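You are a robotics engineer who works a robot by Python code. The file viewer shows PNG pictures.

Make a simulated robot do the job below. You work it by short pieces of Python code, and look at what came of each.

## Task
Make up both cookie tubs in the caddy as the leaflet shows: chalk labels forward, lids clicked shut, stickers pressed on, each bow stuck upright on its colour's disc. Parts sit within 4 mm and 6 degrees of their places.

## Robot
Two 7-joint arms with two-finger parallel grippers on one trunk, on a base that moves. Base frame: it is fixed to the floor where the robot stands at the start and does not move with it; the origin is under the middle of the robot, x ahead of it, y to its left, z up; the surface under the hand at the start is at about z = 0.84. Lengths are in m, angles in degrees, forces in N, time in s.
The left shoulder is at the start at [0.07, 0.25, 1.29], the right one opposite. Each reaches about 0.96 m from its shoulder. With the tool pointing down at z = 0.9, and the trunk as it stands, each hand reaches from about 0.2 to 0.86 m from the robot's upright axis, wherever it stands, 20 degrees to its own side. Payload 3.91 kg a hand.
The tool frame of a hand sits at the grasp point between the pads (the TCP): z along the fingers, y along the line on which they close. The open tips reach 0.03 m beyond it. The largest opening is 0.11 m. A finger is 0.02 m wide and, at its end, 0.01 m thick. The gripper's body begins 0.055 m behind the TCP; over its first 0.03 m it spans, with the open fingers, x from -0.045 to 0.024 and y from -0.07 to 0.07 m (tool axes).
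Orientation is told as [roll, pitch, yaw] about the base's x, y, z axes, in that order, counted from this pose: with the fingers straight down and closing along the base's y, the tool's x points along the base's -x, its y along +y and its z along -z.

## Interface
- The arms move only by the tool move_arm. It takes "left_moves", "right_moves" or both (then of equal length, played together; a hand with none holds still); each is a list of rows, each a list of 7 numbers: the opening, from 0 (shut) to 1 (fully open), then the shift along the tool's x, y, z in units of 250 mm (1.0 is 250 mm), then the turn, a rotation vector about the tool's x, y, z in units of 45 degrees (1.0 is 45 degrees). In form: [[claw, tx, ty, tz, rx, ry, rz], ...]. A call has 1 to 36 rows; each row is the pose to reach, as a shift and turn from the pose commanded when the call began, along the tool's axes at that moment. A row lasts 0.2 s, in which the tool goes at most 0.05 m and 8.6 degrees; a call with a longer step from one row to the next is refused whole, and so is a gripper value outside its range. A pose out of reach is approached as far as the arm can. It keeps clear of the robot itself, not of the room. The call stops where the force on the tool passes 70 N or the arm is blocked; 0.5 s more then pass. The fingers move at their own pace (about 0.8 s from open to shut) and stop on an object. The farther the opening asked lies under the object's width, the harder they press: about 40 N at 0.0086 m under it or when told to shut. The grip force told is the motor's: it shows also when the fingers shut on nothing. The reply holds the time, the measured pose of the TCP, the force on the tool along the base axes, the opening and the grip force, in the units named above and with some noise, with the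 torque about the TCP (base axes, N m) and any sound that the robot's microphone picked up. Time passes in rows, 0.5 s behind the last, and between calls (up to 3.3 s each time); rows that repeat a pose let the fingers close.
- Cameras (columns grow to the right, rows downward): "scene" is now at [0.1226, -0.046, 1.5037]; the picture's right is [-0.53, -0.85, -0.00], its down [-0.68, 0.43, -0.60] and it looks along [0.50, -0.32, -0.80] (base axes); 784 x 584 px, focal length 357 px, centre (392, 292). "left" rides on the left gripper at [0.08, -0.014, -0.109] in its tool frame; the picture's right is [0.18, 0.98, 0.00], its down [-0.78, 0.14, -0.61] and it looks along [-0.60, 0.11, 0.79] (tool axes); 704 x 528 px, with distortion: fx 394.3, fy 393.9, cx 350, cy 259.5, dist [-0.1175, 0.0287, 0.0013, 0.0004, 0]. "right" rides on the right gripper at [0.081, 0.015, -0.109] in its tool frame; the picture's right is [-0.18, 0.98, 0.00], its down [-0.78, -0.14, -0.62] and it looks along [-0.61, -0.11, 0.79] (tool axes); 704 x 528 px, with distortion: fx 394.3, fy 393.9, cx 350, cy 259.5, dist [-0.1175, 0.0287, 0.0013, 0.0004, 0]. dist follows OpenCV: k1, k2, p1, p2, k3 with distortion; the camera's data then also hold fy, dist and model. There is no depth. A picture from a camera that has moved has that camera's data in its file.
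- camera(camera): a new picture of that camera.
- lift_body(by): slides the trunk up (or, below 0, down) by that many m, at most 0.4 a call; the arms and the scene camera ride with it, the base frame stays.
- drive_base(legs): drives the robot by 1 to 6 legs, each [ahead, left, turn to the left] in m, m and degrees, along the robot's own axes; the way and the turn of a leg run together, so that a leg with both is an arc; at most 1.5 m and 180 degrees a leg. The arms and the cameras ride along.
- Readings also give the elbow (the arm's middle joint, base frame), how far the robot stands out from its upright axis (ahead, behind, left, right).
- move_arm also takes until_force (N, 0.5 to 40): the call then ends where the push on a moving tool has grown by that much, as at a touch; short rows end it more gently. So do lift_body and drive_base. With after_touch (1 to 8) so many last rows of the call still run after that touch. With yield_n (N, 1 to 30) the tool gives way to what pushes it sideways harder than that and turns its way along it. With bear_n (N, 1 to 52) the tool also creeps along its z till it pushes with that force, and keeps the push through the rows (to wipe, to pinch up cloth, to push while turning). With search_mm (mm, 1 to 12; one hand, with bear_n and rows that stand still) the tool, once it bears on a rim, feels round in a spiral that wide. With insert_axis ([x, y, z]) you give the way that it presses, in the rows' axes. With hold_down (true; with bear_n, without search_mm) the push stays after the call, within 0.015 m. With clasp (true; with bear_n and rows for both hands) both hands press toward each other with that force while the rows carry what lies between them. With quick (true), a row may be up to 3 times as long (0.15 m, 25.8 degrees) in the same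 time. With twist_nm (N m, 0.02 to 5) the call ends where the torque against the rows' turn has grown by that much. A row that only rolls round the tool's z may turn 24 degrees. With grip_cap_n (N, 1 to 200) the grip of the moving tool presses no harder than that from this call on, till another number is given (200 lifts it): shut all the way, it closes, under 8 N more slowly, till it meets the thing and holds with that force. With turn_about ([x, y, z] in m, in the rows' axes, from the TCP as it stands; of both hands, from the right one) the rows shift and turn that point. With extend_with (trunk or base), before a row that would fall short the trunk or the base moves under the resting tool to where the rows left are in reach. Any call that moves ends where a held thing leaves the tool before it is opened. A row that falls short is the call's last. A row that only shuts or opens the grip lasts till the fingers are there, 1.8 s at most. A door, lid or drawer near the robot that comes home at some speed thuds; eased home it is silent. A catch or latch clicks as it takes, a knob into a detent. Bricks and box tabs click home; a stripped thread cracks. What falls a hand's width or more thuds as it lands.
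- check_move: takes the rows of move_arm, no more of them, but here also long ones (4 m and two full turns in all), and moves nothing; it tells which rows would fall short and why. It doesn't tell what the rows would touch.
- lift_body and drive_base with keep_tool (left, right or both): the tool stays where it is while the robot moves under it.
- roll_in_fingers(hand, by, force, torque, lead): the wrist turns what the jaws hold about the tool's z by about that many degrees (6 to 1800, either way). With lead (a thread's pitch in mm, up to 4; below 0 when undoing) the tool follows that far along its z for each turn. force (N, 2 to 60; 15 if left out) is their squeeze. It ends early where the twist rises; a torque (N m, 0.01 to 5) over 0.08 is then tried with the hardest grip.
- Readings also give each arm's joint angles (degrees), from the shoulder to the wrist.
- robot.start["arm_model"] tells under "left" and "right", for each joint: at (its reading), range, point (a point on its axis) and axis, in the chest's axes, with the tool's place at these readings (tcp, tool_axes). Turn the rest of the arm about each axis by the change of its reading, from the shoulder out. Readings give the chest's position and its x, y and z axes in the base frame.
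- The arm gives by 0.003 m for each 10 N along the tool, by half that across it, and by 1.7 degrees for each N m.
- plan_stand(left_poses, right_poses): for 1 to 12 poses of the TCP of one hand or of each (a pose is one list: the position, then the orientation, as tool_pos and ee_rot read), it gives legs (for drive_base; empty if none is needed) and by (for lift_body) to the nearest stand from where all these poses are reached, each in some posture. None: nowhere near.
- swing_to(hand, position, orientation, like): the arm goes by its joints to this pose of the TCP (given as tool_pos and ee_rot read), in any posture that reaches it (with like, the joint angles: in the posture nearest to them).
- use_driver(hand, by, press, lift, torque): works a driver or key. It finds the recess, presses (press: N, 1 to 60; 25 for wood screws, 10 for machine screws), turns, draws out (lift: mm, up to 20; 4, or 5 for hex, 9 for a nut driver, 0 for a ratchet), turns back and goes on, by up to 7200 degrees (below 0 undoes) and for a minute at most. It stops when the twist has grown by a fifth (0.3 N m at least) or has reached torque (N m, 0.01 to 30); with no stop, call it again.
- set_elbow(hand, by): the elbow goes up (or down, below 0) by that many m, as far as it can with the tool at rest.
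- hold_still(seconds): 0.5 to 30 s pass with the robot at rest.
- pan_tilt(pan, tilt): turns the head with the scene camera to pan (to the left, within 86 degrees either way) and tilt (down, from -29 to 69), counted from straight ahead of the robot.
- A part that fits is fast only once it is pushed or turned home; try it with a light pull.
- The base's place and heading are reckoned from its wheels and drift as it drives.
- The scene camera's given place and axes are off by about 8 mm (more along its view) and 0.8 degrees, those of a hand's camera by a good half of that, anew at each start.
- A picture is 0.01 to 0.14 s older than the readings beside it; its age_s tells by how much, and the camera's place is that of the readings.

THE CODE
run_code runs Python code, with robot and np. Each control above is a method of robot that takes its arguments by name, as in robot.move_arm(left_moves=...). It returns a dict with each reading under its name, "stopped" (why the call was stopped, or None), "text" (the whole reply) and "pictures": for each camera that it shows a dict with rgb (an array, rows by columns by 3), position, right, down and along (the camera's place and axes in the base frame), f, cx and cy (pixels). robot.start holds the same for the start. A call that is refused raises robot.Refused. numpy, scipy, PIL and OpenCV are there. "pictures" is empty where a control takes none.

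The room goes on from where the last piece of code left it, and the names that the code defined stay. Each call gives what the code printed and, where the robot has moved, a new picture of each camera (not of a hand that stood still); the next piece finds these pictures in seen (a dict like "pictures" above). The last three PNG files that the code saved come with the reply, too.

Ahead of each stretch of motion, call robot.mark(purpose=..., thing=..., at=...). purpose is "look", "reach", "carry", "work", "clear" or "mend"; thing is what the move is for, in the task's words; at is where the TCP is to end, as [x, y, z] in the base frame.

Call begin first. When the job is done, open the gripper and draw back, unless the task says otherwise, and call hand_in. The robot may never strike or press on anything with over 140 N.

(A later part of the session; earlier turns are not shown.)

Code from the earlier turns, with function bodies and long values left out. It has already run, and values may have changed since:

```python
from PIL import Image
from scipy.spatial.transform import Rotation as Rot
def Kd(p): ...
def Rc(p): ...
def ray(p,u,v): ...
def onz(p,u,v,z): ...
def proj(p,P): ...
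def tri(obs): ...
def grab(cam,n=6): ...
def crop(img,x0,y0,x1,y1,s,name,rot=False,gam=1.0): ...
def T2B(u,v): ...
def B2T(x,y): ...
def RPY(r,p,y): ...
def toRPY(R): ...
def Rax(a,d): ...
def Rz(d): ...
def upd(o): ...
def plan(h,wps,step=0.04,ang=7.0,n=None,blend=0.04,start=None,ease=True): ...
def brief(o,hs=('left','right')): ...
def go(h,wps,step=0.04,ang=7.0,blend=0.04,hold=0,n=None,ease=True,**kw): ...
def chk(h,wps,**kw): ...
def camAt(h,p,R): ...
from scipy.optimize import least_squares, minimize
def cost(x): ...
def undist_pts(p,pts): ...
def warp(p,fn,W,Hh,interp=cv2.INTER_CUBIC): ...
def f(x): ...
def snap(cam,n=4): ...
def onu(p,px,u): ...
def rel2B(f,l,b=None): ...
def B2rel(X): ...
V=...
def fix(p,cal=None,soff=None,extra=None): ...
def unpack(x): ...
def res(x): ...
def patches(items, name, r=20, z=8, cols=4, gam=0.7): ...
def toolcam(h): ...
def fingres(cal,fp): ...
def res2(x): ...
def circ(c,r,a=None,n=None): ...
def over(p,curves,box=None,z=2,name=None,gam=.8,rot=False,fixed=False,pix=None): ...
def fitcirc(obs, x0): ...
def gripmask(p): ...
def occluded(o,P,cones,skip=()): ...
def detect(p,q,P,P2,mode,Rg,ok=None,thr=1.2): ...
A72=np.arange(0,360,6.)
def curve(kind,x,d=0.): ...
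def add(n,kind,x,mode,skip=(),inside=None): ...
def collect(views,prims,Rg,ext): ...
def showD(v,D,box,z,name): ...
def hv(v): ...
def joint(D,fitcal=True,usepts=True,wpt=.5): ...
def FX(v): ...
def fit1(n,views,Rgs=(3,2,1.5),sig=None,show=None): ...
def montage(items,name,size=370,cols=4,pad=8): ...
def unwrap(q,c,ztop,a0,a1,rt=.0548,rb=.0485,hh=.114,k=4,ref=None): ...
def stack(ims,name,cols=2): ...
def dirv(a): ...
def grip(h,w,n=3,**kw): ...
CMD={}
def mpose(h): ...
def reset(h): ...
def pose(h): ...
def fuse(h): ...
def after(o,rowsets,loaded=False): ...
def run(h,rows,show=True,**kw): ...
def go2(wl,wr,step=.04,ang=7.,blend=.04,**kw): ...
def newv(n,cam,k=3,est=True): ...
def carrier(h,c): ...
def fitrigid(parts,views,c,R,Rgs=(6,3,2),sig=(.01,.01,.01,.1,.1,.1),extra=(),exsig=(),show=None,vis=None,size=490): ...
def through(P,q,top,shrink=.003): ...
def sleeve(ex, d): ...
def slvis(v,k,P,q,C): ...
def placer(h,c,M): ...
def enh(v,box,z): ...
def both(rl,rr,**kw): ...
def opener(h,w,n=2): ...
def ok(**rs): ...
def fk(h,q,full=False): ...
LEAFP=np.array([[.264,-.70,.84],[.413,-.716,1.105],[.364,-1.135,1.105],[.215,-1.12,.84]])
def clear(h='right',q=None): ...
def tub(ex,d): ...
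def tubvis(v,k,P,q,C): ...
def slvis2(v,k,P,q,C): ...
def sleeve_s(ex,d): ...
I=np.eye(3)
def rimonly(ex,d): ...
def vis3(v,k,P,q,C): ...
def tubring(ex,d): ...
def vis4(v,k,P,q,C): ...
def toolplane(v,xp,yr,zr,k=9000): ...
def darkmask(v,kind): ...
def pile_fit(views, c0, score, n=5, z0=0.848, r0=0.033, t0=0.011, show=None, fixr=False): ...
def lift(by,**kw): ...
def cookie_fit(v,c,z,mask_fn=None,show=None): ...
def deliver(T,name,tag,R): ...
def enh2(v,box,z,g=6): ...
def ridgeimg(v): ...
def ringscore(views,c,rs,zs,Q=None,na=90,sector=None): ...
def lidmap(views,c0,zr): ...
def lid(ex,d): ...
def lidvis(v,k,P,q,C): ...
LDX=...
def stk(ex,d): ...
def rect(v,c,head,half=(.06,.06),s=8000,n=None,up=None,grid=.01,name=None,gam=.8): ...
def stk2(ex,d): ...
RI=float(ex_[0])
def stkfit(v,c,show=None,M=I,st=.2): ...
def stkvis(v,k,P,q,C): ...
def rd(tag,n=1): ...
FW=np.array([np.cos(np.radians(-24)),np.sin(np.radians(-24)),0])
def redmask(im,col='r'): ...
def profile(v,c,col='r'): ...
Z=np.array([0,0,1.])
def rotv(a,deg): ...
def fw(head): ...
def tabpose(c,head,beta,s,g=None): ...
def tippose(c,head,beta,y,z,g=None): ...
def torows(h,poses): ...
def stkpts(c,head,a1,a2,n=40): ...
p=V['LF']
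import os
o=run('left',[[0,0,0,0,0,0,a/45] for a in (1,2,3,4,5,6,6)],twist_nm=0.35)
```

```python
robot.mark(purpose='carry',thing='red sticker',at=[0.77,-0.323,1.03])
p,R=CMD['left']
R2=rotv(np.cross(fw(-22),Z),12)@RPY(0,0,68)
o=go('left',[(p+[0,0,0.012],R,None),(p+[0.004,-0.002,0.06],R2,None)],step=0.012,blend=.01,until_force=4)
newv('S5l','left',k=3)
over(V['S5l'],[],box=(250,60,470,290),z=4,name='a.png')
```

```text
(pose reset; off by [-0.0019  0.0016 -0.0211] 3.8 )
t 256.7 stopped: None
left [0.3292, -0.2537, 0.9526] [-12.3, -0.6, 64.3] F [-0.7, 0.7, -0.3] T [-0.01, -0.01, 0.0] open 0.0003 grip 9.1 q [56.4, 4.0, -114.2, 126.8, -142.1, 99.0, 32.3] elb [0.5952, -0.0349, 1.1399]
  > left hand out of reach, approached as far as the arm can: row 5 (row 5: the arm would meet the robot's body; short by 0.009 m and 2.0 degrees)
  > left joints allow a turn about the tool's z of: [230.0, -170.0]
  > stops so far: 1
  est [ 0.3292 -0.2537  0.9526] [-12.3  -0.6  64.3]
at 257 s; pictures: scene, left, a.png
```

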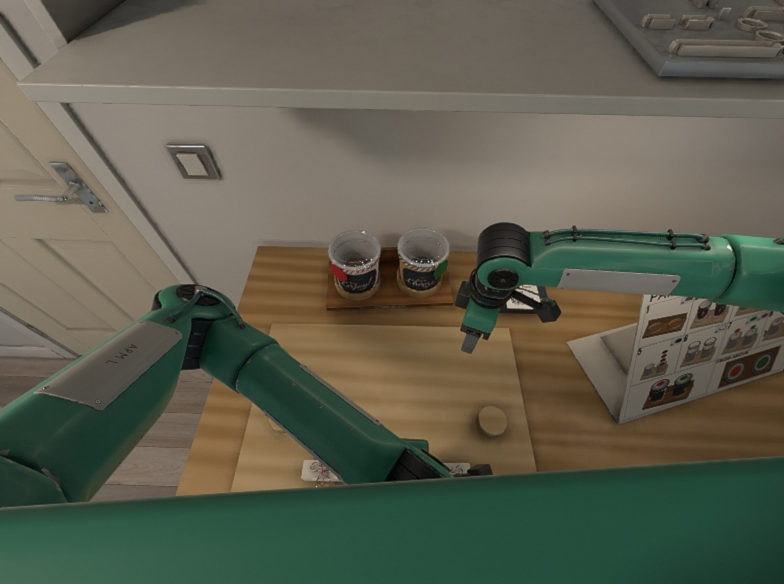

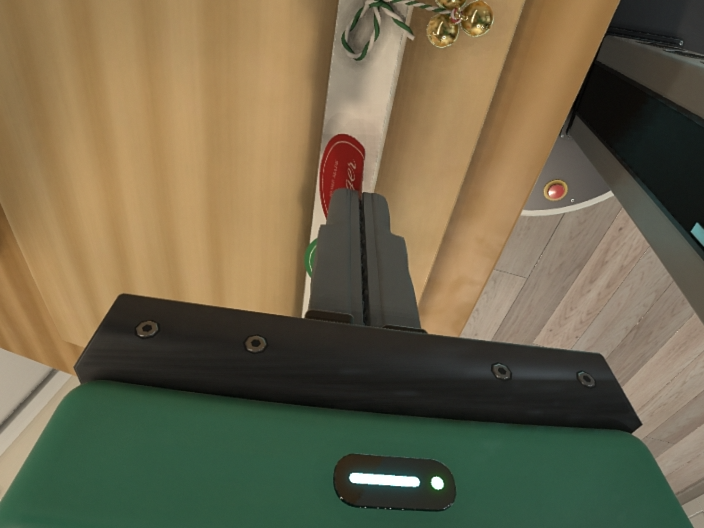

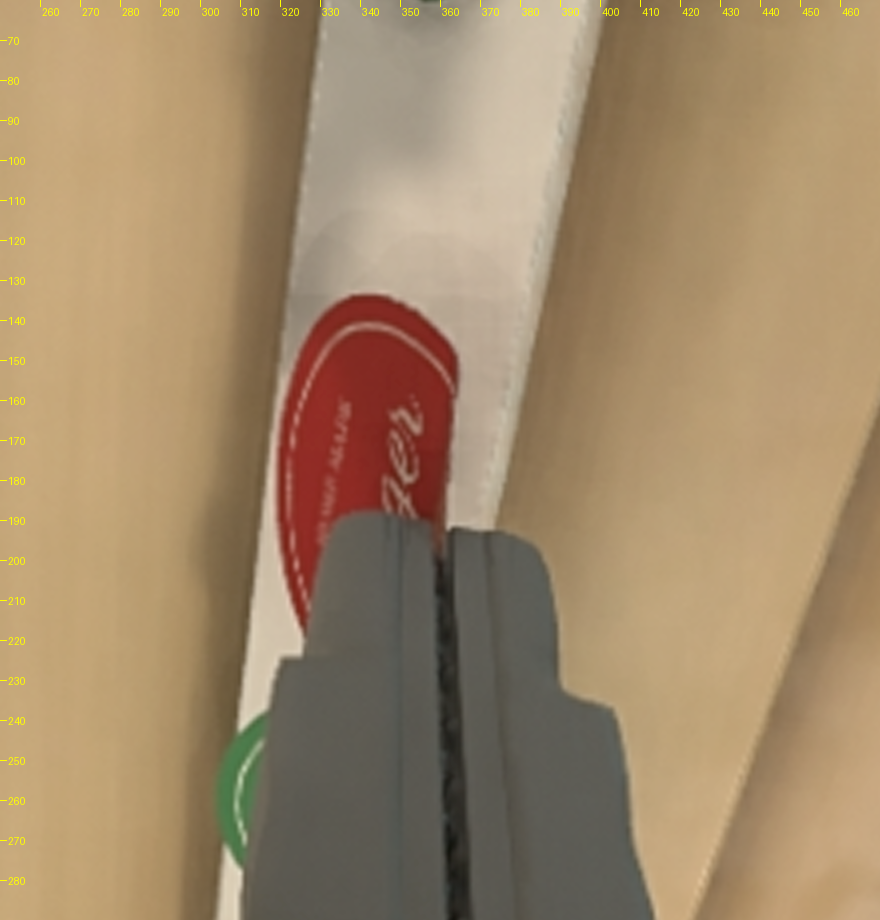

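```python
newv('S6l','left',k=4)
HS=.025/3
def held(par,r=.025,t=None):
    """sticker points in the tool frame; tab in the pad plane. par: x0, s, psi, a1, a2, y0 (top face toward -y)"""
    x0,s,psi,a1,a2,y0=par
    if t is None: t=np.radians(A72)
    x=r*np.cos(t); y=r*np.sin(t)+HS        # y from the front hinge
    c1,s1,c2,s2=np.cos(a1),np.sin(a1),np.cos(a1+a2),np.sin(a1+a2)
    L=np.where(y<0,y,np.where(y<2*HS,y*c1,2*HS*c1+(y-2*HS)*c2)); N=np.where(y<0,0,np.where(y<2*HS,y*s1,2*HS*s1+(y-2*HS)*s2))
    P=np.stack([x,-N,L],1)@Rot.from_rotvec([0,psi,0]).as_matrix().T
    return P+[x0,y0,0.03+s]
def heldfit(v,par,sig=(.003,.004,.05,.5,.5,.0005),Rgs=(8,4,2),show=None,tmin=-15):
    p=V[v]; q=FX(v); tp,tR=p['tp'],p['tR']; par=np.array(par,float); p0=par.copy(); sig=np.array(sig)
    T=np.radians(np.arange(tmin,181-tmin,4.))
    W=lambda x,r,d=0.: tp+held(x,r,T+d)@tR.T
    for Rg in Rgs:
        D=[]
        for r,m in ((.025,'edge'),(RI,(1,.7))):
            P=W(par,r); uv=proj(q,P)
            vis=~fingermask(p,uv)
            i,uv,nn=detect(p,q,P,W(par,r,.01),m,Rg if m=='edge' else min(Rg,4),vis); D.append((r,i,uv,nn))
        def f(x):
            out=[(x-p0)/sig]
            for r,i,uv,nn in D:
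                e=((proj(q,W(x,r)[i])-uv)*nn).sum(1)/.5; out.append(np.sign(e)*np.sqrt(2*np.log1p(e*e/2))*.7)
            return np.concatenate(out)
        s_=least_squares(f,par,x_scale=sig/10); par=s_.x
    sd=np.sqrt(np.diag(np.linalg.pinv(s_.jac.T@s_.jac)))
    print('x0,s,y0 mm',(par[[0,1,5]]*1000).round(1),'psi,a1,a2',np.degrees(par[2:5]).round(1),'sd',(sd[[0,1,5]]*1000).round(1),np.degrees(sd[2:5]).round(1),'cost',round(s_.cost,1),[len(d[1]) for d in D])
    if show: over(p,[W(par,.025),W(par,RI)],box=(290,110,400,250),z=7,name=show,pix=np.concatenate([d[2] for d in D]))
    return par
def fingermask(p,uv):
    if '_m' not in p: p['_m']=gripmask(p); p['_f']=p['rgb'].astype(np.float32)
    return np.zeros(len(uv),bool)
par=heldfit('S6l',[0,.006,0,np.radians(28),0,0],show='a.png')
par5=heldfit('S5l',par)
```

```text
x0,s,y0 mm [-0.2  7.7 -0.3] psi,a1,a2 [ 1.  33.5 -5.9] sd [1.  2.8 0.3] [1.  1.5 2.4] cost 3.9 [39, 37]
x0,s,y0 mm [-0.3  8.2 -0.3] psi,a1,a2 [ 0.8 33.2 -5.5] sd [1.  2.8 0.3] [1.  1.5 2.4] cost 3.5 [39, 37]
at 257 s; pictures: a.png
```

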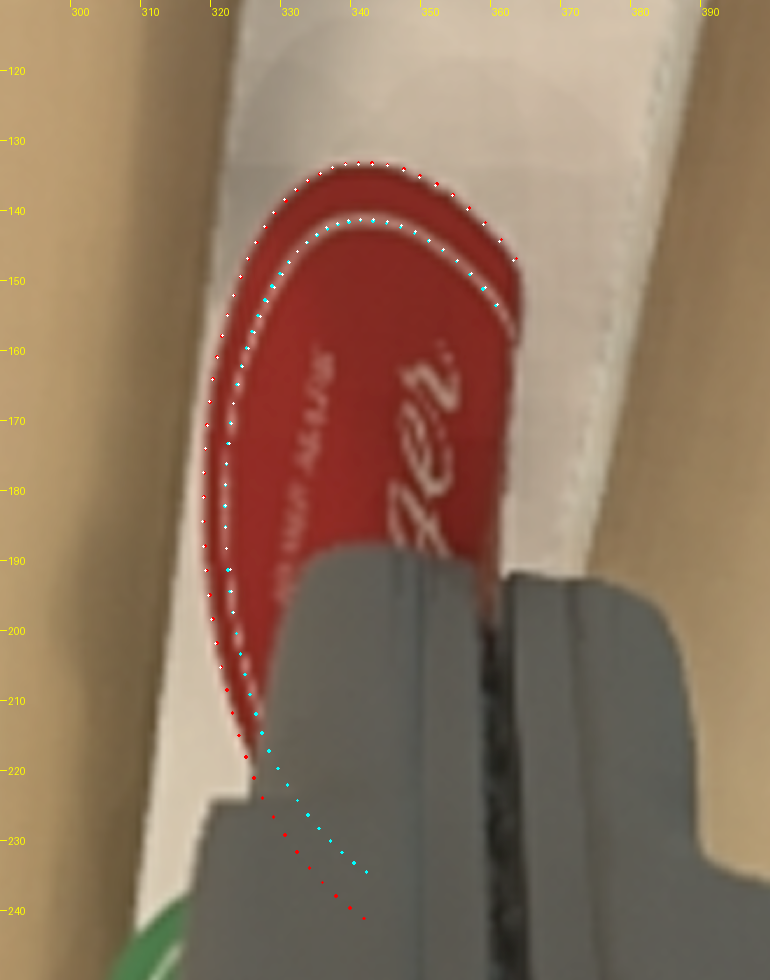

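```python
par[1]=0.007
LL=np.array([0.7945,-0.3325,0.988]); HC=-19.6
def Rst(head,beta): return rotv(np.cross(fw(head),Z),beta)@RPY(0,0,head+90)
def edgepose(par,target,head,beta):
    R=Rst(head,beta); e=held(par,.025,np.array([np.pi/2]))[0]; return np.array(target)-R@e,R
ph,Rh=edgepose(par,LL+fw(HC)*.025+[0,0,0.02],HC,30)
p,R=CMD['left']
rows=plan('left',[(p+FW*0.07+[0,0,0.035],Rst(-24,13),None),(ph-fw(HC)*0.16+[0,0,0.012],Rst(HC,27),None),(ph,Rh,None)],step=0.04,blend=.05)
print(ph)
if ok(left=rows):
    robot.mark(purpose='carry',thing='red sticker',at=[float(x) for x in ph])
    o=run('left',rows)
    newv('S7l','left',k=3); newv('S7s','scene',k=3); newv('S7r','right',k=2)
    par7=heldfit('S7l',par,show='a.png')
    c_,M_,_=fitrigid(lid,['S7l'],[0.7945,-0.3325,0.977],I,extra=LDX,exsig=[1e-5]*len(LDX),sig=(.01,.01,.005,.003,.003,1e-4),vis=lidvis,Rgs=(8,4,2),show='b.png',size=800)
```

```text
[ 0.7732 -0.3246  1.0563]
{'left': 14} every row is in reach
t 260.0 stopped: None
left [0.7751, -0.3237, 1.0543] [-30.1, -0.1, 70.8] F [0.6, -0.2, 0.0] T [-0.02, 0.02, -0.05] open 0.0003 grip 9.0 q [79.7, 22.8, -98.2, 94.5, -131.2, 72.1, -8.4] elb [0.6773, 0.0737, 1.2979]
  > left joints allow a turn about the tool's z of: [190.0, -210.0]
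  > stops so far: 1
  est [ 0.7741 -0.3241  1.0553] [-30.   -0.1  70.6]
x0,s,y0 mm [-0.9 10.1 -0.6] psi,a1,a2 [-0.5 29.1  3.9] sd [1.1 3.  0.3] [1.3 2.  3.8] cost 21.7 [30, 34]
c [ 0.7926 -0.3325  0.9787] axis [-0.0006  0.0008  1.    ] heading 0.0 ex [0.0059 0.0524 0.0103 0.0476] sd mm/deg [0.1 0.1 0.2] [0.1 0.1 0. ] [0. 0. 0. 0.] cost 14.2 [('S7l', 0, 45), ('S7l', 1, 33), ('S7l', 2, 46)]
at 260 s; pictures: scene, left, a.png, b.png
```

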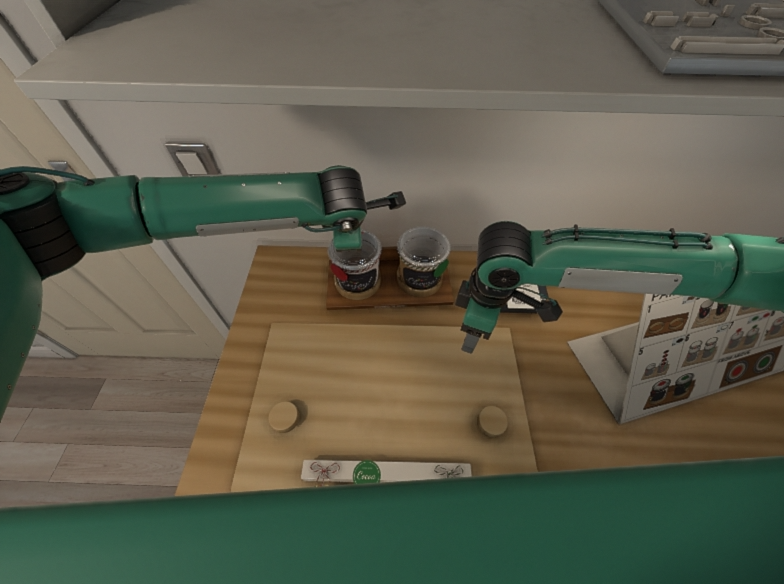

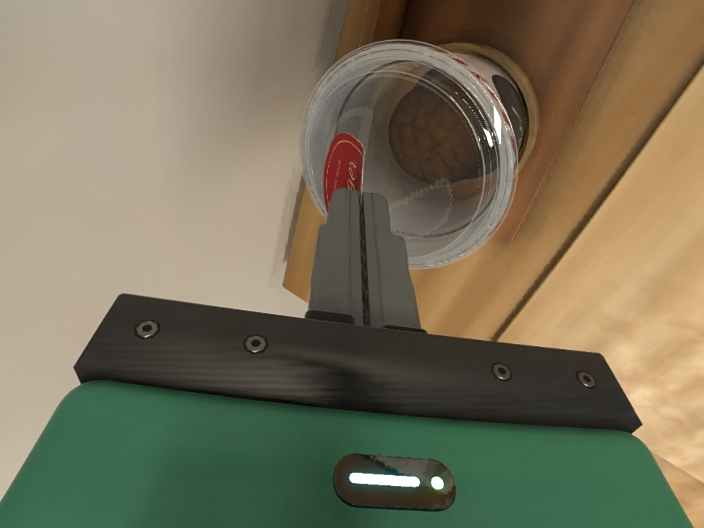

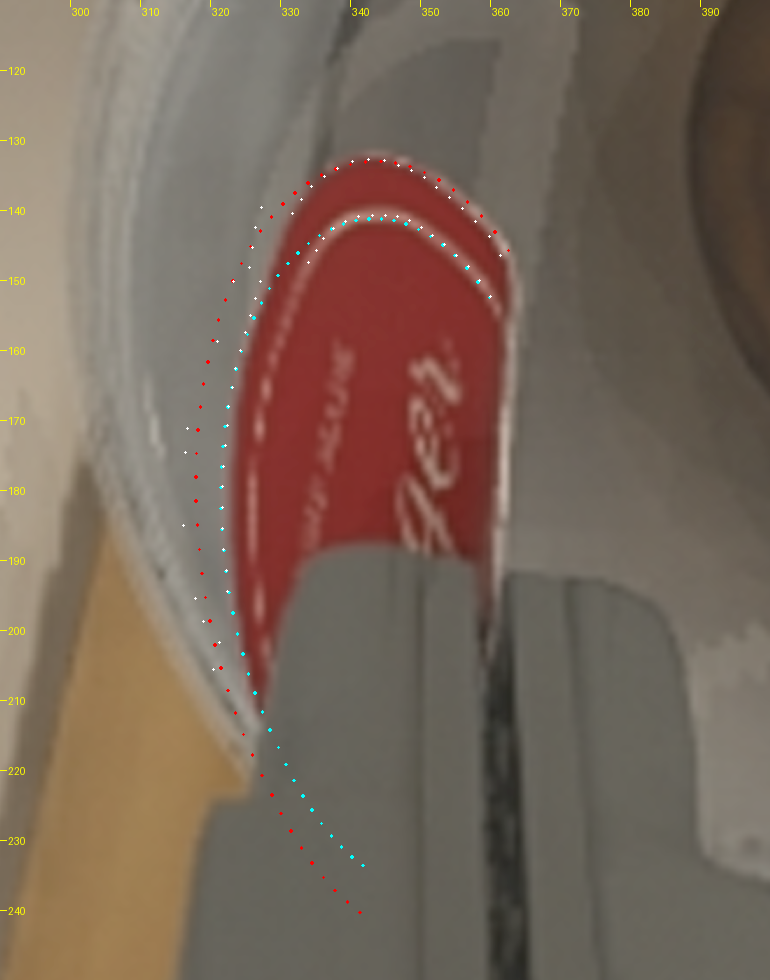

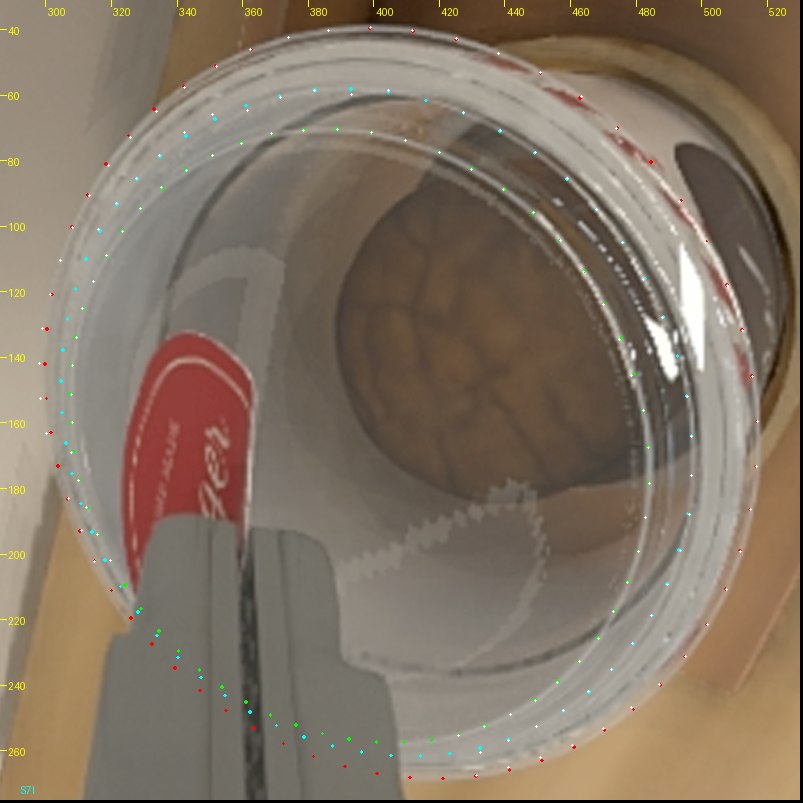

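```python
par7=heldfit('S7l',[0,.007,0,np.radians(29),np.radians(-7),0],sig=(.002,.001,.03,.5,.5,.0005),Rgs=(3,2,2))
LL=c_+[0,0,.0105]
def hingepose(par,hinge,head,beta,g=None):
    R=Rst(head,beta); return (np.array(hinge)-R@np.array([par[0],par[5],0.03+par[1]]),R,g)
def landing(par,L,head,b0,b1,phis):
    f=fw(head); E=np.array(L)+f*.025; out=[]
    for k,ph_ in enumerate(phis):
        out.append(hingepose(par,E+4*HS*(-np.cos(np.radians(ph_))*f+np.sin(np.radians(ph_))*Z),head,b0+(b1-b0)*k/(len(phis)-1)))
    return out
phi0=90-30-np.degrees(par7[3]+par7[4]/2); print(phi0)
arc=landing(par7,LL,HC,30,4,np.linspace(phi0,4,7))
p,R=CMD['left']
ps=[(p+(arc[0][0]-p)*t,arc[0][1],None) for t in (.25,.6,.85)]+arc+[arc[-1]]
rows=torows('left',ps)
if ok(left=rows):
    robot.mark(purpose='carry',thing='red sticker',at=[float(x) for x in arc[-1][0]])
    o=run('left',rows,until_force=4)
    newv('S8l','left',k=3)
    c8,M_,_=fitrigid(lid,['S8l'],c_,I,extra=LDX,exsig=[1e-5]*len(LDX),sig=(.01,.01,.005,.003,.003,1e-4),vis=lidvis,Rgs=(6,3,2))
    over(V['S8l'],[stkpts(c8+[0,0,.0105],HC,86,0),circ(c8,.06,A72)],box=(210,40,520,320),z=3.5,name='a.png')
```

```text
x0,s,y0 mm [ 0.   7.3 -0.6] psi,a1,a2 [ 2.  29.7 -7.6] sd [0.4 1.  0.3] [1.  1.7 2.8] cost 13.5 [36, 33]
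34.06178161530828
{'left': 11} every row is in reach
t 262.4 stopped: None
left [0.7834, -0.3282, 1.0293] [-3.9, 0.0, 70.2] F [0.0, -0.1, 0.4] T [0.01, 0.0, 0.02] open 0.0003 grip 8.9 q [78.0, 16.8, -93.2, 75.2, -103.1, 78.5, -30.2] elb [0.6793, 0.036, 1.2868]
  > left joints allow a turn about the tool's z of: [140.0, -210.0]
  > stops so far: 1
  est [ 0.7824 -0.3285  1.0289] [-4.  -0.  70.3]
c [ 0.7941 -0.331   0.9776] axis [-0.      0.0003  1.    ] heading -0.0 ex [0.0059 0.0524 0.0103 0.0476] sd mm/deg [0.1 0.1 0.2] [0.1 0.1 0. ] [0. 0. 0. 0.] cost 14.2 [('S8l', 0, 48), ('S8l', 1, 35), ('S8l', 2, 45)]
at 262 s; pictures: scene, left, a.png
```

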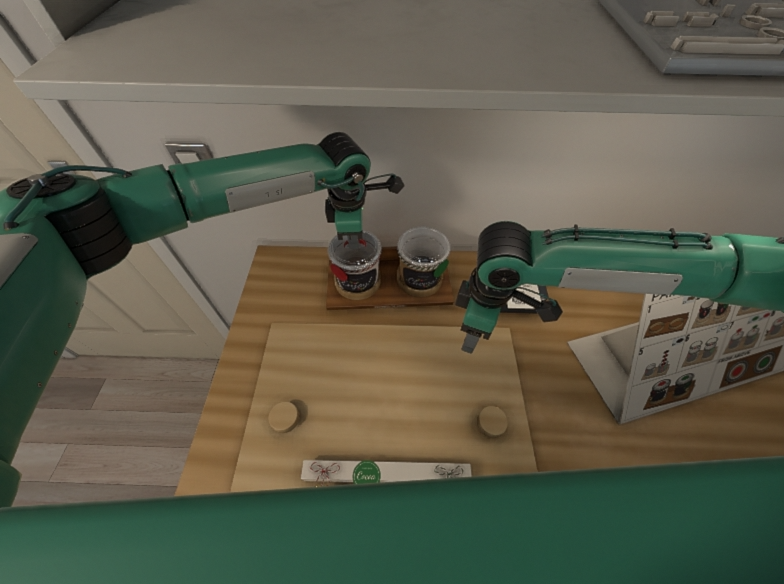

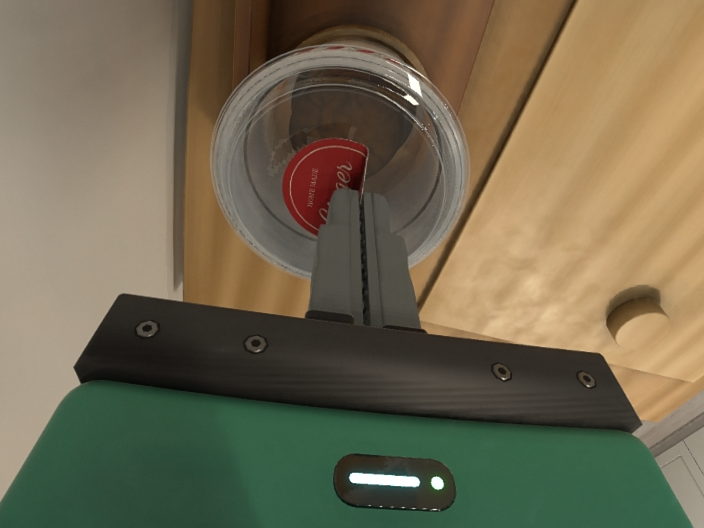

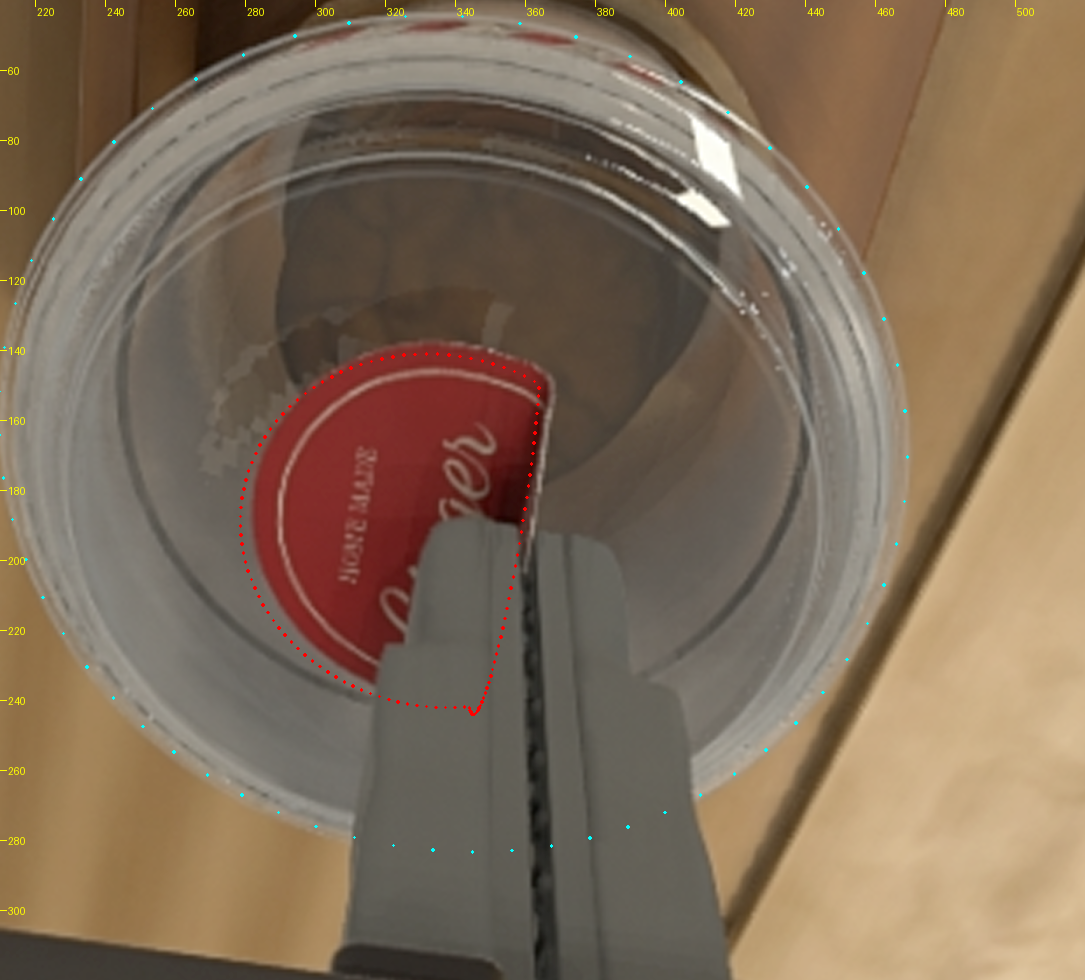

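```python
par8=heldfit('S8l',[0,.007,0,np.radians(80),np.radians(3),0],sig=(.002,.002,.03,.3,.3,.0005),Rgs=(4,3,2),show='a.png',tmin=-10)
tp,tR=V['S8l']['tp'],V['S8l']['tR']
Pw=tp+held(par8,.025,np.radians([-19.47,19.47,90,160.53,199.47]))@tR.T
f=fw(HC); r=np.cross(f,Z)
print(((Pw-c8)@np.array([r,f,Z]).T*1000).round(1))
hinge=(Pw[0]+Pw[4])/2; cen=hinge+f*HS; print('centre offset (right,fwd) mm',((cen-c8)@r*1000).round(1),((cen-c8)@f*1000).round(1))
hl=Pw[0]-Pw[4]; print('heading',np.degrees(np.arctan2(hl[1],hl[0]))+90)
```

```text
x0,s,y0 mm [1.  6.7 0.3] psi,a1,a2 [-0.8 76.5  8.6] sd [0.6 1.6 0.2] [0.9 2.5 4. ] cost 4.1 [39, 38]
[[ 26.1  -9.6  14.4]
 [ 26.1   6.8  11.6]
 [  2.5  23.5  11.7]
 [-21.    6.8  12.3]
 [-21.   -9.6  15. ]]
centre offset (right,fwd) mm 2.6 -1.3
heading -19.613488026457205
at 262 s; pictures: a.png
```

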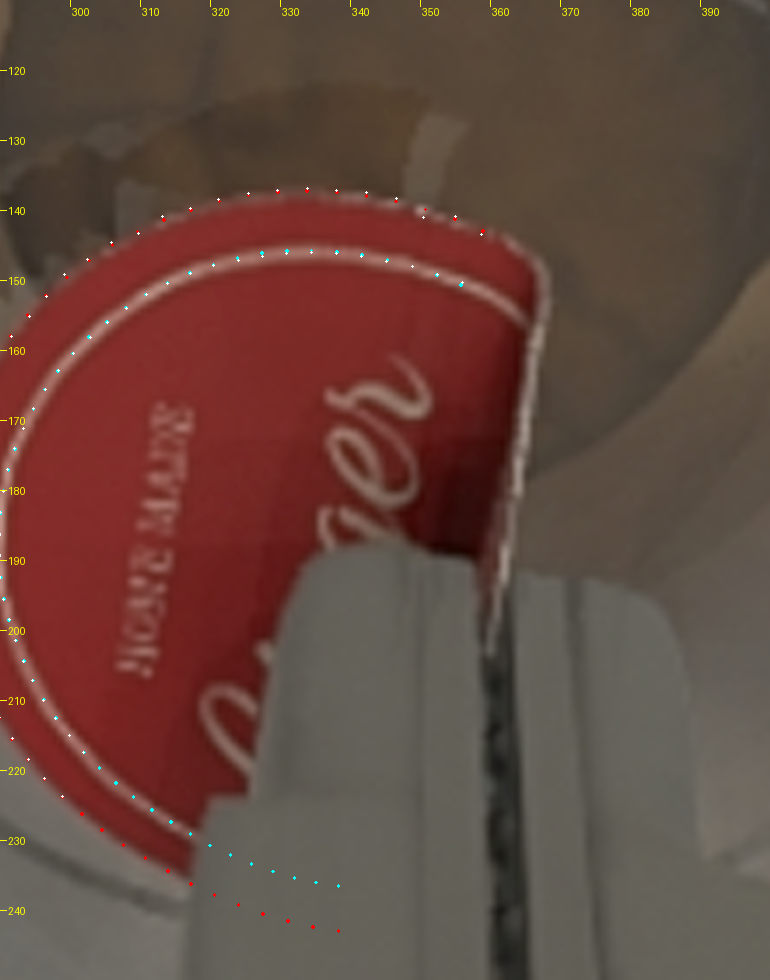

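```python
p,R=CMD['left']; dxy=-2.3e-3*r+1.2e-3*f
robot.mark(purpose='work',thing='press the red sticker on the left lid',at=[float(x) for x in p+dxy-[0,0,.004]])
rows=torows('left',[(p+dxy*k-[0,0,z/1000],R,None) for k,z in ((.6,.3),(1,1),(1,2.2),(1,3.4),(1,4.6),(1,5.8),(1,7))])
o=run('left',rows,until_force=5)
newv('S9l','left',k=3,est=False)
c9,M_,_=fitrigid(lid,['S9l'],c8,I,extra=LDX,exsig=[1e-5]*len(LDX),sig=(.01,.01,.005,.003,.003,1e-4),vis=lidvis,Rgs=(6,3,2))
def report(v,par,c):
    tp,tR=V[v]['tp'],V[v]['tR']; Pw=tp+held(par,.025,np.radians([-19.47,19.47,90,160.53,199.47]))@tR.T
    f=fw(HC); r=np.cross(f,Z); print(((Pw-c)@np.array([r,f,Z]).T*1000).round(1).tolist())
    cen=(Pw[0]+Pw[4])/2+f*HS; hl=Pw[0]-Pw[4]; d=np.array([(cen-c)@r,(cen-c)@f])
    print('centre offset (right,fwd) mm',(d*1000).round(1),'heading',round(np.degrees(np.arctan2(hl[1],hl[0]))+90,1)); return d
par9=heldfit('S9l',[*par8[:3],np.radians(86),0,par8[5]],sig=(.002,.002,.03,.3,.3,.0005),Rgs=(4,3,2),show='a.png',tmin=-10); report('S9l',par9,c9)
```

```text
(pose reset; off by [-0.0005  0.0006  0.0066] 0.2 )
t 264.2 stopped: stopped in row 6 (left hand): the force on the tool changed by as much as was asked; the commanded pose now lies on the row's line, as far along as the tool got
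left [0.7838, -0.3262, 1.0285] [-4.1, 0.1, 70.2] F [-0.2, 0.1, 0.9] T [0.0, 0.0, 0.01] open 0.0003 grip 8.5 q [77.9, 17.1, -93.3, 75.2, -103.3, 78.2, -30.4] elb [0.6767, 0.0353, 1.285]
  > left joints allow a turn about the tool's z of: [140.0, -210.0]
  > stops so far: 1
  > stopped in row 6 (left hand): the force on the tool changed by as much as was asked; the commanded pose now lies on the row's line, as far along as the tool got
  est [ 0.7838 -0.3262  1.0285] [-4.1  0.1 70.2]
c [ 0.7938 -0.3312  0.9784] axis [ 0.0007 -0.0004  1.    ] heading 0.0 ex [0.0059 0.0524 0.0103 0.0476] sd mm/deg [0.1 0.1 0.2] [0.1 0.1 0. ] [0. 0. 0. 0.] cost 14.5 [('S9l', 0, 48), ('S9l', 1, 34), ('S9l', 2, 46)]
x0,s,y0 mm [1.1 7.  0.8] psi,a1,a2 [-0.5 82.4  2.4] sd [0.7 1.6 0.1] [0.9 2.7 4.1] cost 4.5 [40, 38]
[[23.4, -9.4, 12.9], [23.5, 7.3, 11.9], [-0.0, 24.0, 11.7], [-23.7, 7.4, 12.2], [-23.7, -9.2, 13.2]]
centre offset (right,fwd) mm [-0.1 -1. ] heading -19.8
at 264 s; pictures: scene, a.png
```

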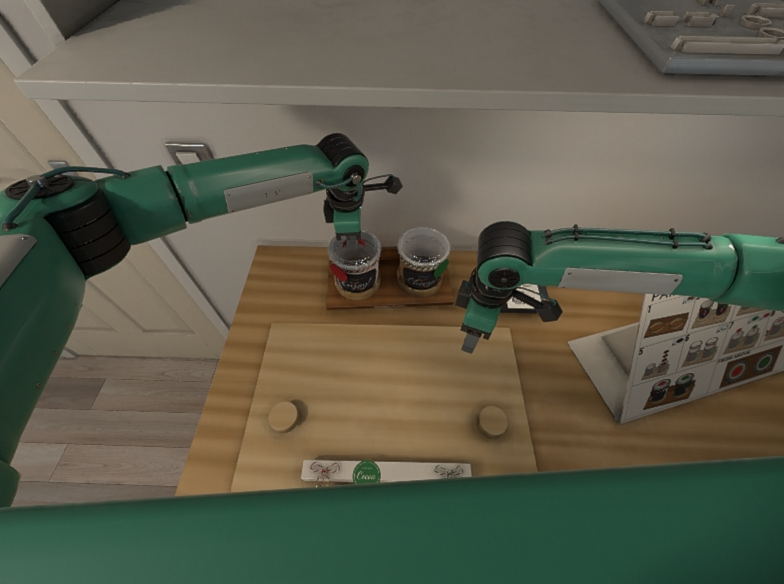

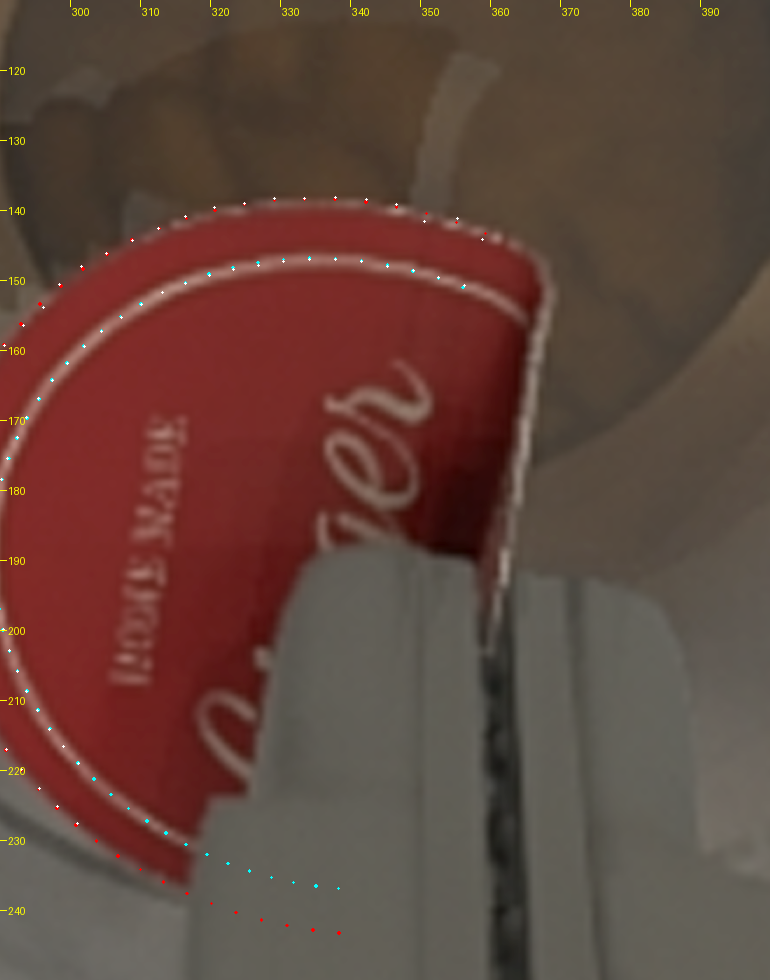

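```python
p,R=CMD['left']; tip=p+R[:,2]*.03
def tipP(tip,head,beta,g=None):
    R=Rst(head,beta); return (np.array(tip)-R[:,2]*.03,R,g)
robot.mark(purpose='work',thing='press the red sticker on the left lid',at=[float(x) for x in p-[0,0,.009]])
o=run('left',torows('left',[tipP(tip,HC,2,.005),tipP(tip+[0,0,-.001],HC,-1,.005),tipP(tip+[0,0,-.002]+f*.0005,HC,-4,.005)]))
o=run('left',torows('left',[tipP(tip+[0,0,-z/1000]+f*.0005,HC,-4,.005) for z in (4,6,8,10,12,14,16)]),until_force=12)
newv('S10l','left',k=2,est=False)
over(V['S10l'],[],box=(250,100,430,280),z=5,name='a.png')
```

```text
t 265.2 stopped: None
left [0.7887, -0.3299, 1.0245] [4.5, -0.3, 70.7] F [0.6, -0.6, -0.3] T [-0.04, 0.04, 0.02] open 0.0046 grip 0.2 q [77.3, 13.9, -91.7, 66.5, -96.2, 83.3, -36.8] elb [0.6697, 0.0118, 1.2805]
  > left joints allow a turn about the tool's z of: [130.0, -210.0]
  > stops so far: 1
  est [ 0.7885 -0.3289  1.0255] [ 4.3 -0.1 70.6]
  (pose reset; off by [0.001  0.     0.0086] 0.5 )
t 267.2 stopped: stopped in row 7 (left hand): the force on the tool changed by as much as was asked; the commanded pose now lies on the row's line, as far along as the tool got
left [0.7892, -0.3278, 1.0211] [3.8, 0.3, 70.7] F [-0.3, -0.3, 2.8] T [0.01, -0.03, -0.01] open 0.0046 grip 0.1 q [76.8, 14.2, -91.7, 66.8, -96.7, 82.3, -36.8] elb [0.6739, 0.018, 1.2777]
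  > left joints allow a turn about the tool's z of: [130.0, -210.0]
  > stops so far: 1
  > stopped in row 7 (left hand): the force on the tool changed by as much as was asked; the commanded pose now lies on the row's line, as far along as the tool got
  est [ 0.7892 -0.3278  1.0211] [ 3.8  0.3 70.7]
at 267 s; pictures: scene, left, a.png
```

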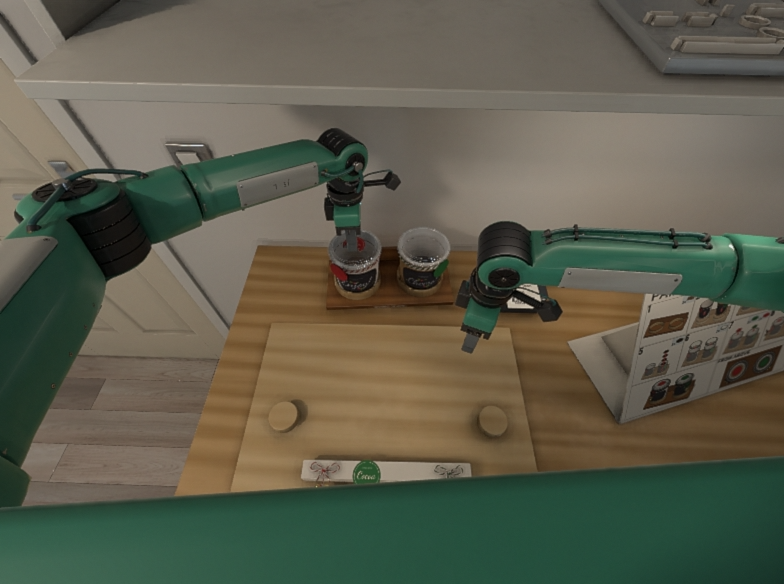

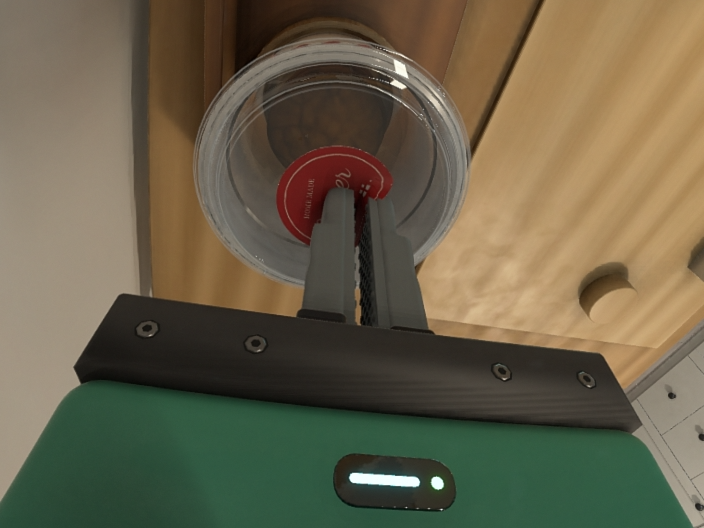

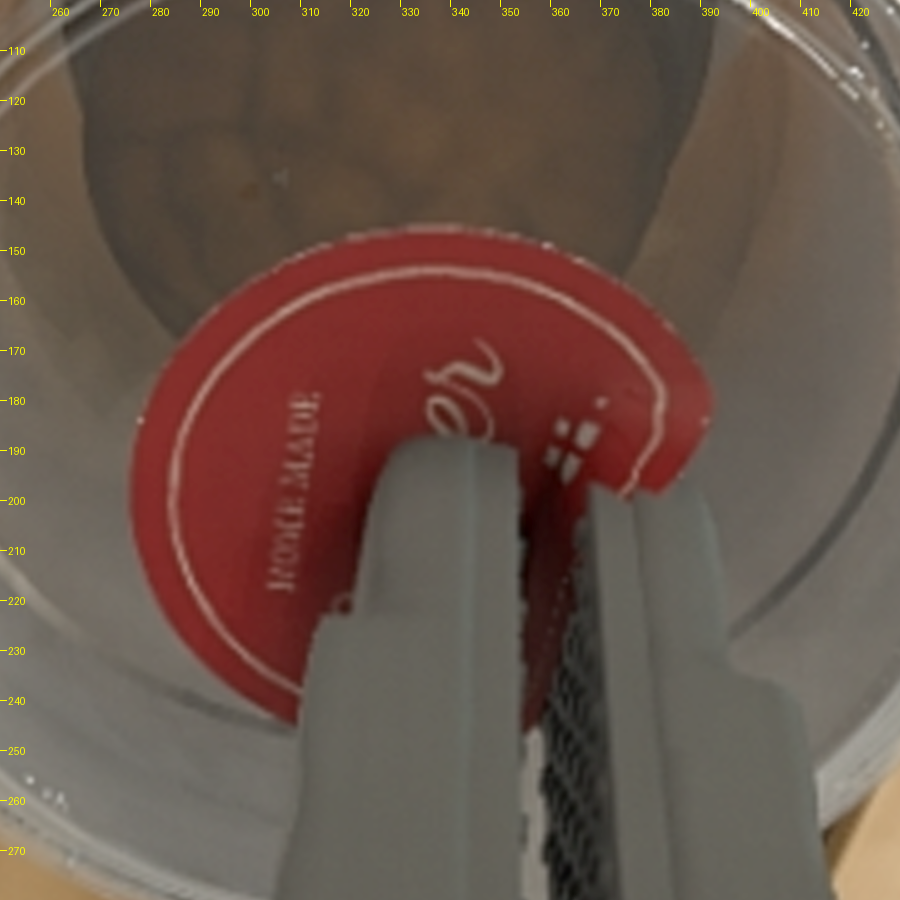

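```python
p,R=CMD['left']; tip=p+R[:,2]*.03
robot.mark(purpose='work',thing='press the red sticker on the left lid',at=[float(x) for x in p+[0,0,.02]])
o=run('left',torows('left',[tipP(tip+[0,0,z/1000],HC,b,.005) for z,b in ((2,-4),(6,-3),(12,-2),(18,0),(21,0))]),until_force=4)
newv('S11l','left',k=3)
c9,M_,_=fitrigid(lid,['S11l'],c9,I,extra=LDX,exsig=[1e-5]*len(LDX),sig=(.01,.01,.005,.003,.003,1e-4),vis=lidvis,Rgs=(6,3,2))
over(V['S11l'],[circ(c9+[0,0,.0117],.025,A72)],box=(250,80,430,260),z=5,name='a.png')
```

```text
t 268.7 stopped: None
left [0.7864, -0.3268, 1.0414] [0.3, -0.1, 70.0] F [-0.3, -0.5, -1.3] T [-0.02, -0.02, 0.02] open 0.0046 grip 0.0 q [78.6, 15.9, -92.0, 71.9, -98.9, 81.9, -33.7] elb [0.6759, 0.0229, 1.2929]
  > left joints allow a turn about the tool's z of: [130.0, -210.0]
  > stops so far: 1
  est [ 0.7868 -0.327   1.0418] [ 0.1 -0.1 70.2]
c [ 0.7954 -0.3323  0.9791] axis [0.0007 0.0007 1.    ] heading -0.0 ex [0.0059 0.0524 0.0103 0.0476] sd mm/deg [0.1 0.1 0.2] [0.1 0.1 0. ] [0. 0. 0. 0.] cost 13.6 [('S11l', 0, 47), ('S11l', 1, 33), ('S11l', 2, 45)]
at 269 s; pictures: scene, left, a.png
```

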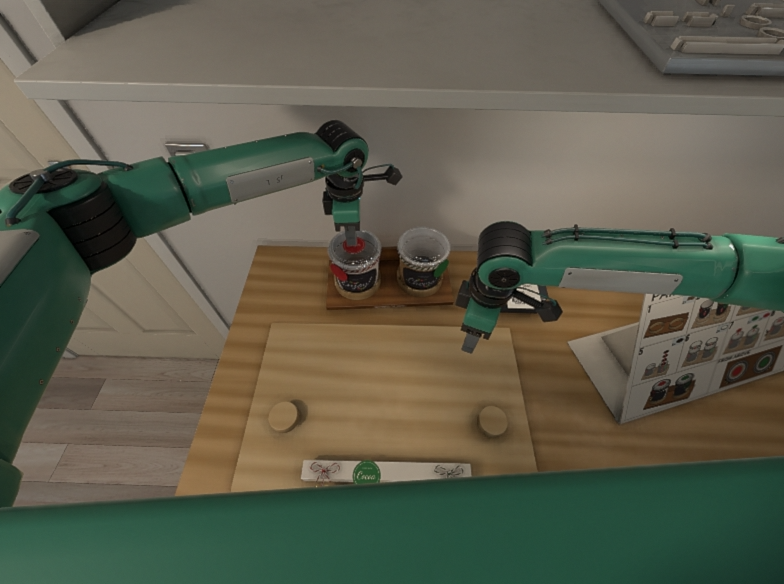

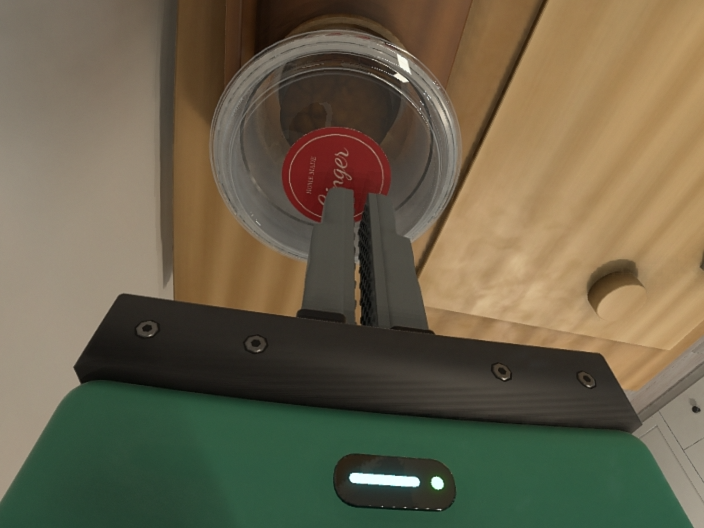

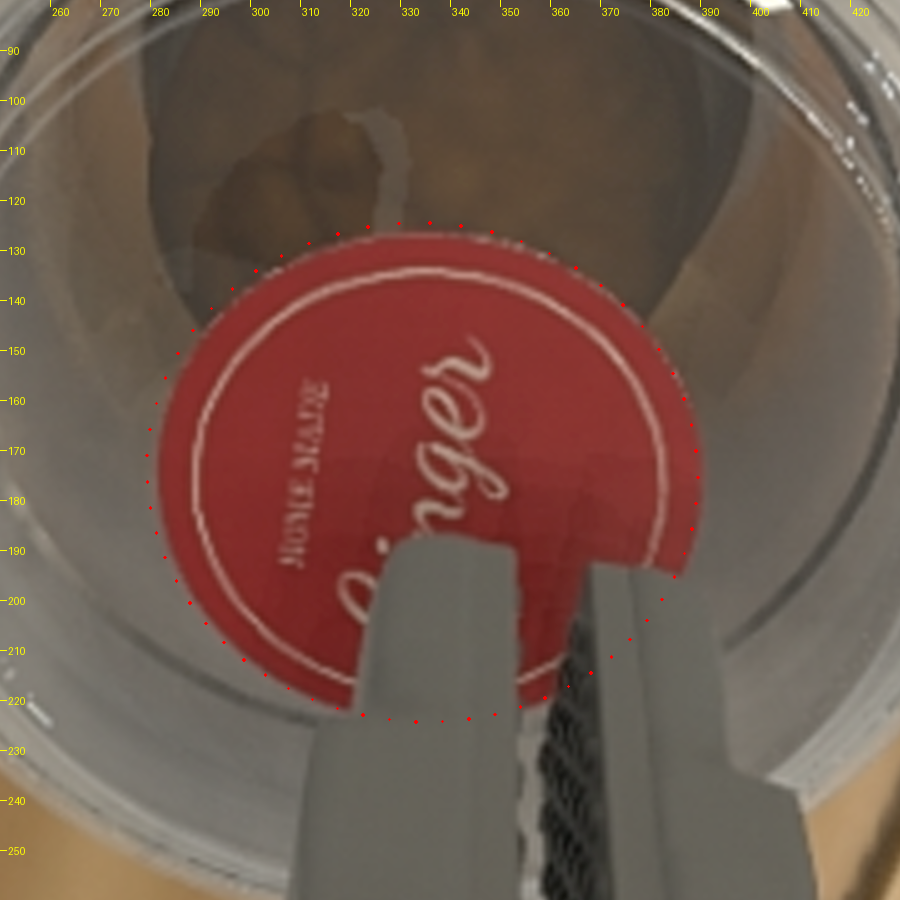

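```python
def stkvis2(v,k,P,q,C):
    uv=proj(q,P); return ~((uv[:,1]>183)&(uv[:,0]>315)&(uv[:,0]<400))
def onlid(v,c0,show=None):
    c,_,_=fitrigid(lid,[v],c0,I,extra=LDX,exsig=[1e-5]*len(LDX),sig=(.01,.01,.005,.003,.003,1e-4),vis=lidvis,Rgs=(6,3,2))
    s,M,_=fitrigid(stk2,[v],c+[0,0,.0115],I,extra=[RI],exsig=[1e-5],sig=(.01,.01,.003,.01,.01,1e-4),Rgs=(5,3,2),vis=stkvis2,show=show,size=700)
    f=fw(HC); r=np.cross(f,Z); print('sticker - lid (right,fwd,up) mm',((s-c)@np.array([r,f,Z]).T*1000).round(1)); return c,s
c9,s9=onlid('S11l',c9,'a.png')
rect('S11l',s9,HC,half=(.03,.03),s=12000,name='b.png')
```

```text
c [ 0.7954 -0.3323  0.9791] axis [0.0007 0.0007 1.    ] heading -0.0 ex [0.0059 0.0524 0.0103 0.0476] sd mm/deg [0.1 0.1 0.2] [0.1 0.1 0. ] [0. 0. 0. 0.] cost 13.6 [('S11l', 0, 47), ('S11l', 1, 33), ('S11l', 2, 45)]
c [ 0.7951 -0.3311  0.9894] axis [-0.0005 -0.0003  1.    ] heading -0.0 ex [0.0215] sd mm/deg [0.1 0.2 0.5] [0.5 0.5 0. ] [0.] cost 3.2 [('S11l', 0, 38), ('S11l', 1, 37)]
sticker - lid (right,fwd,up) mm [-1.  -0.8 10.2]
at 269 s; pictures: a.png, b.png
```

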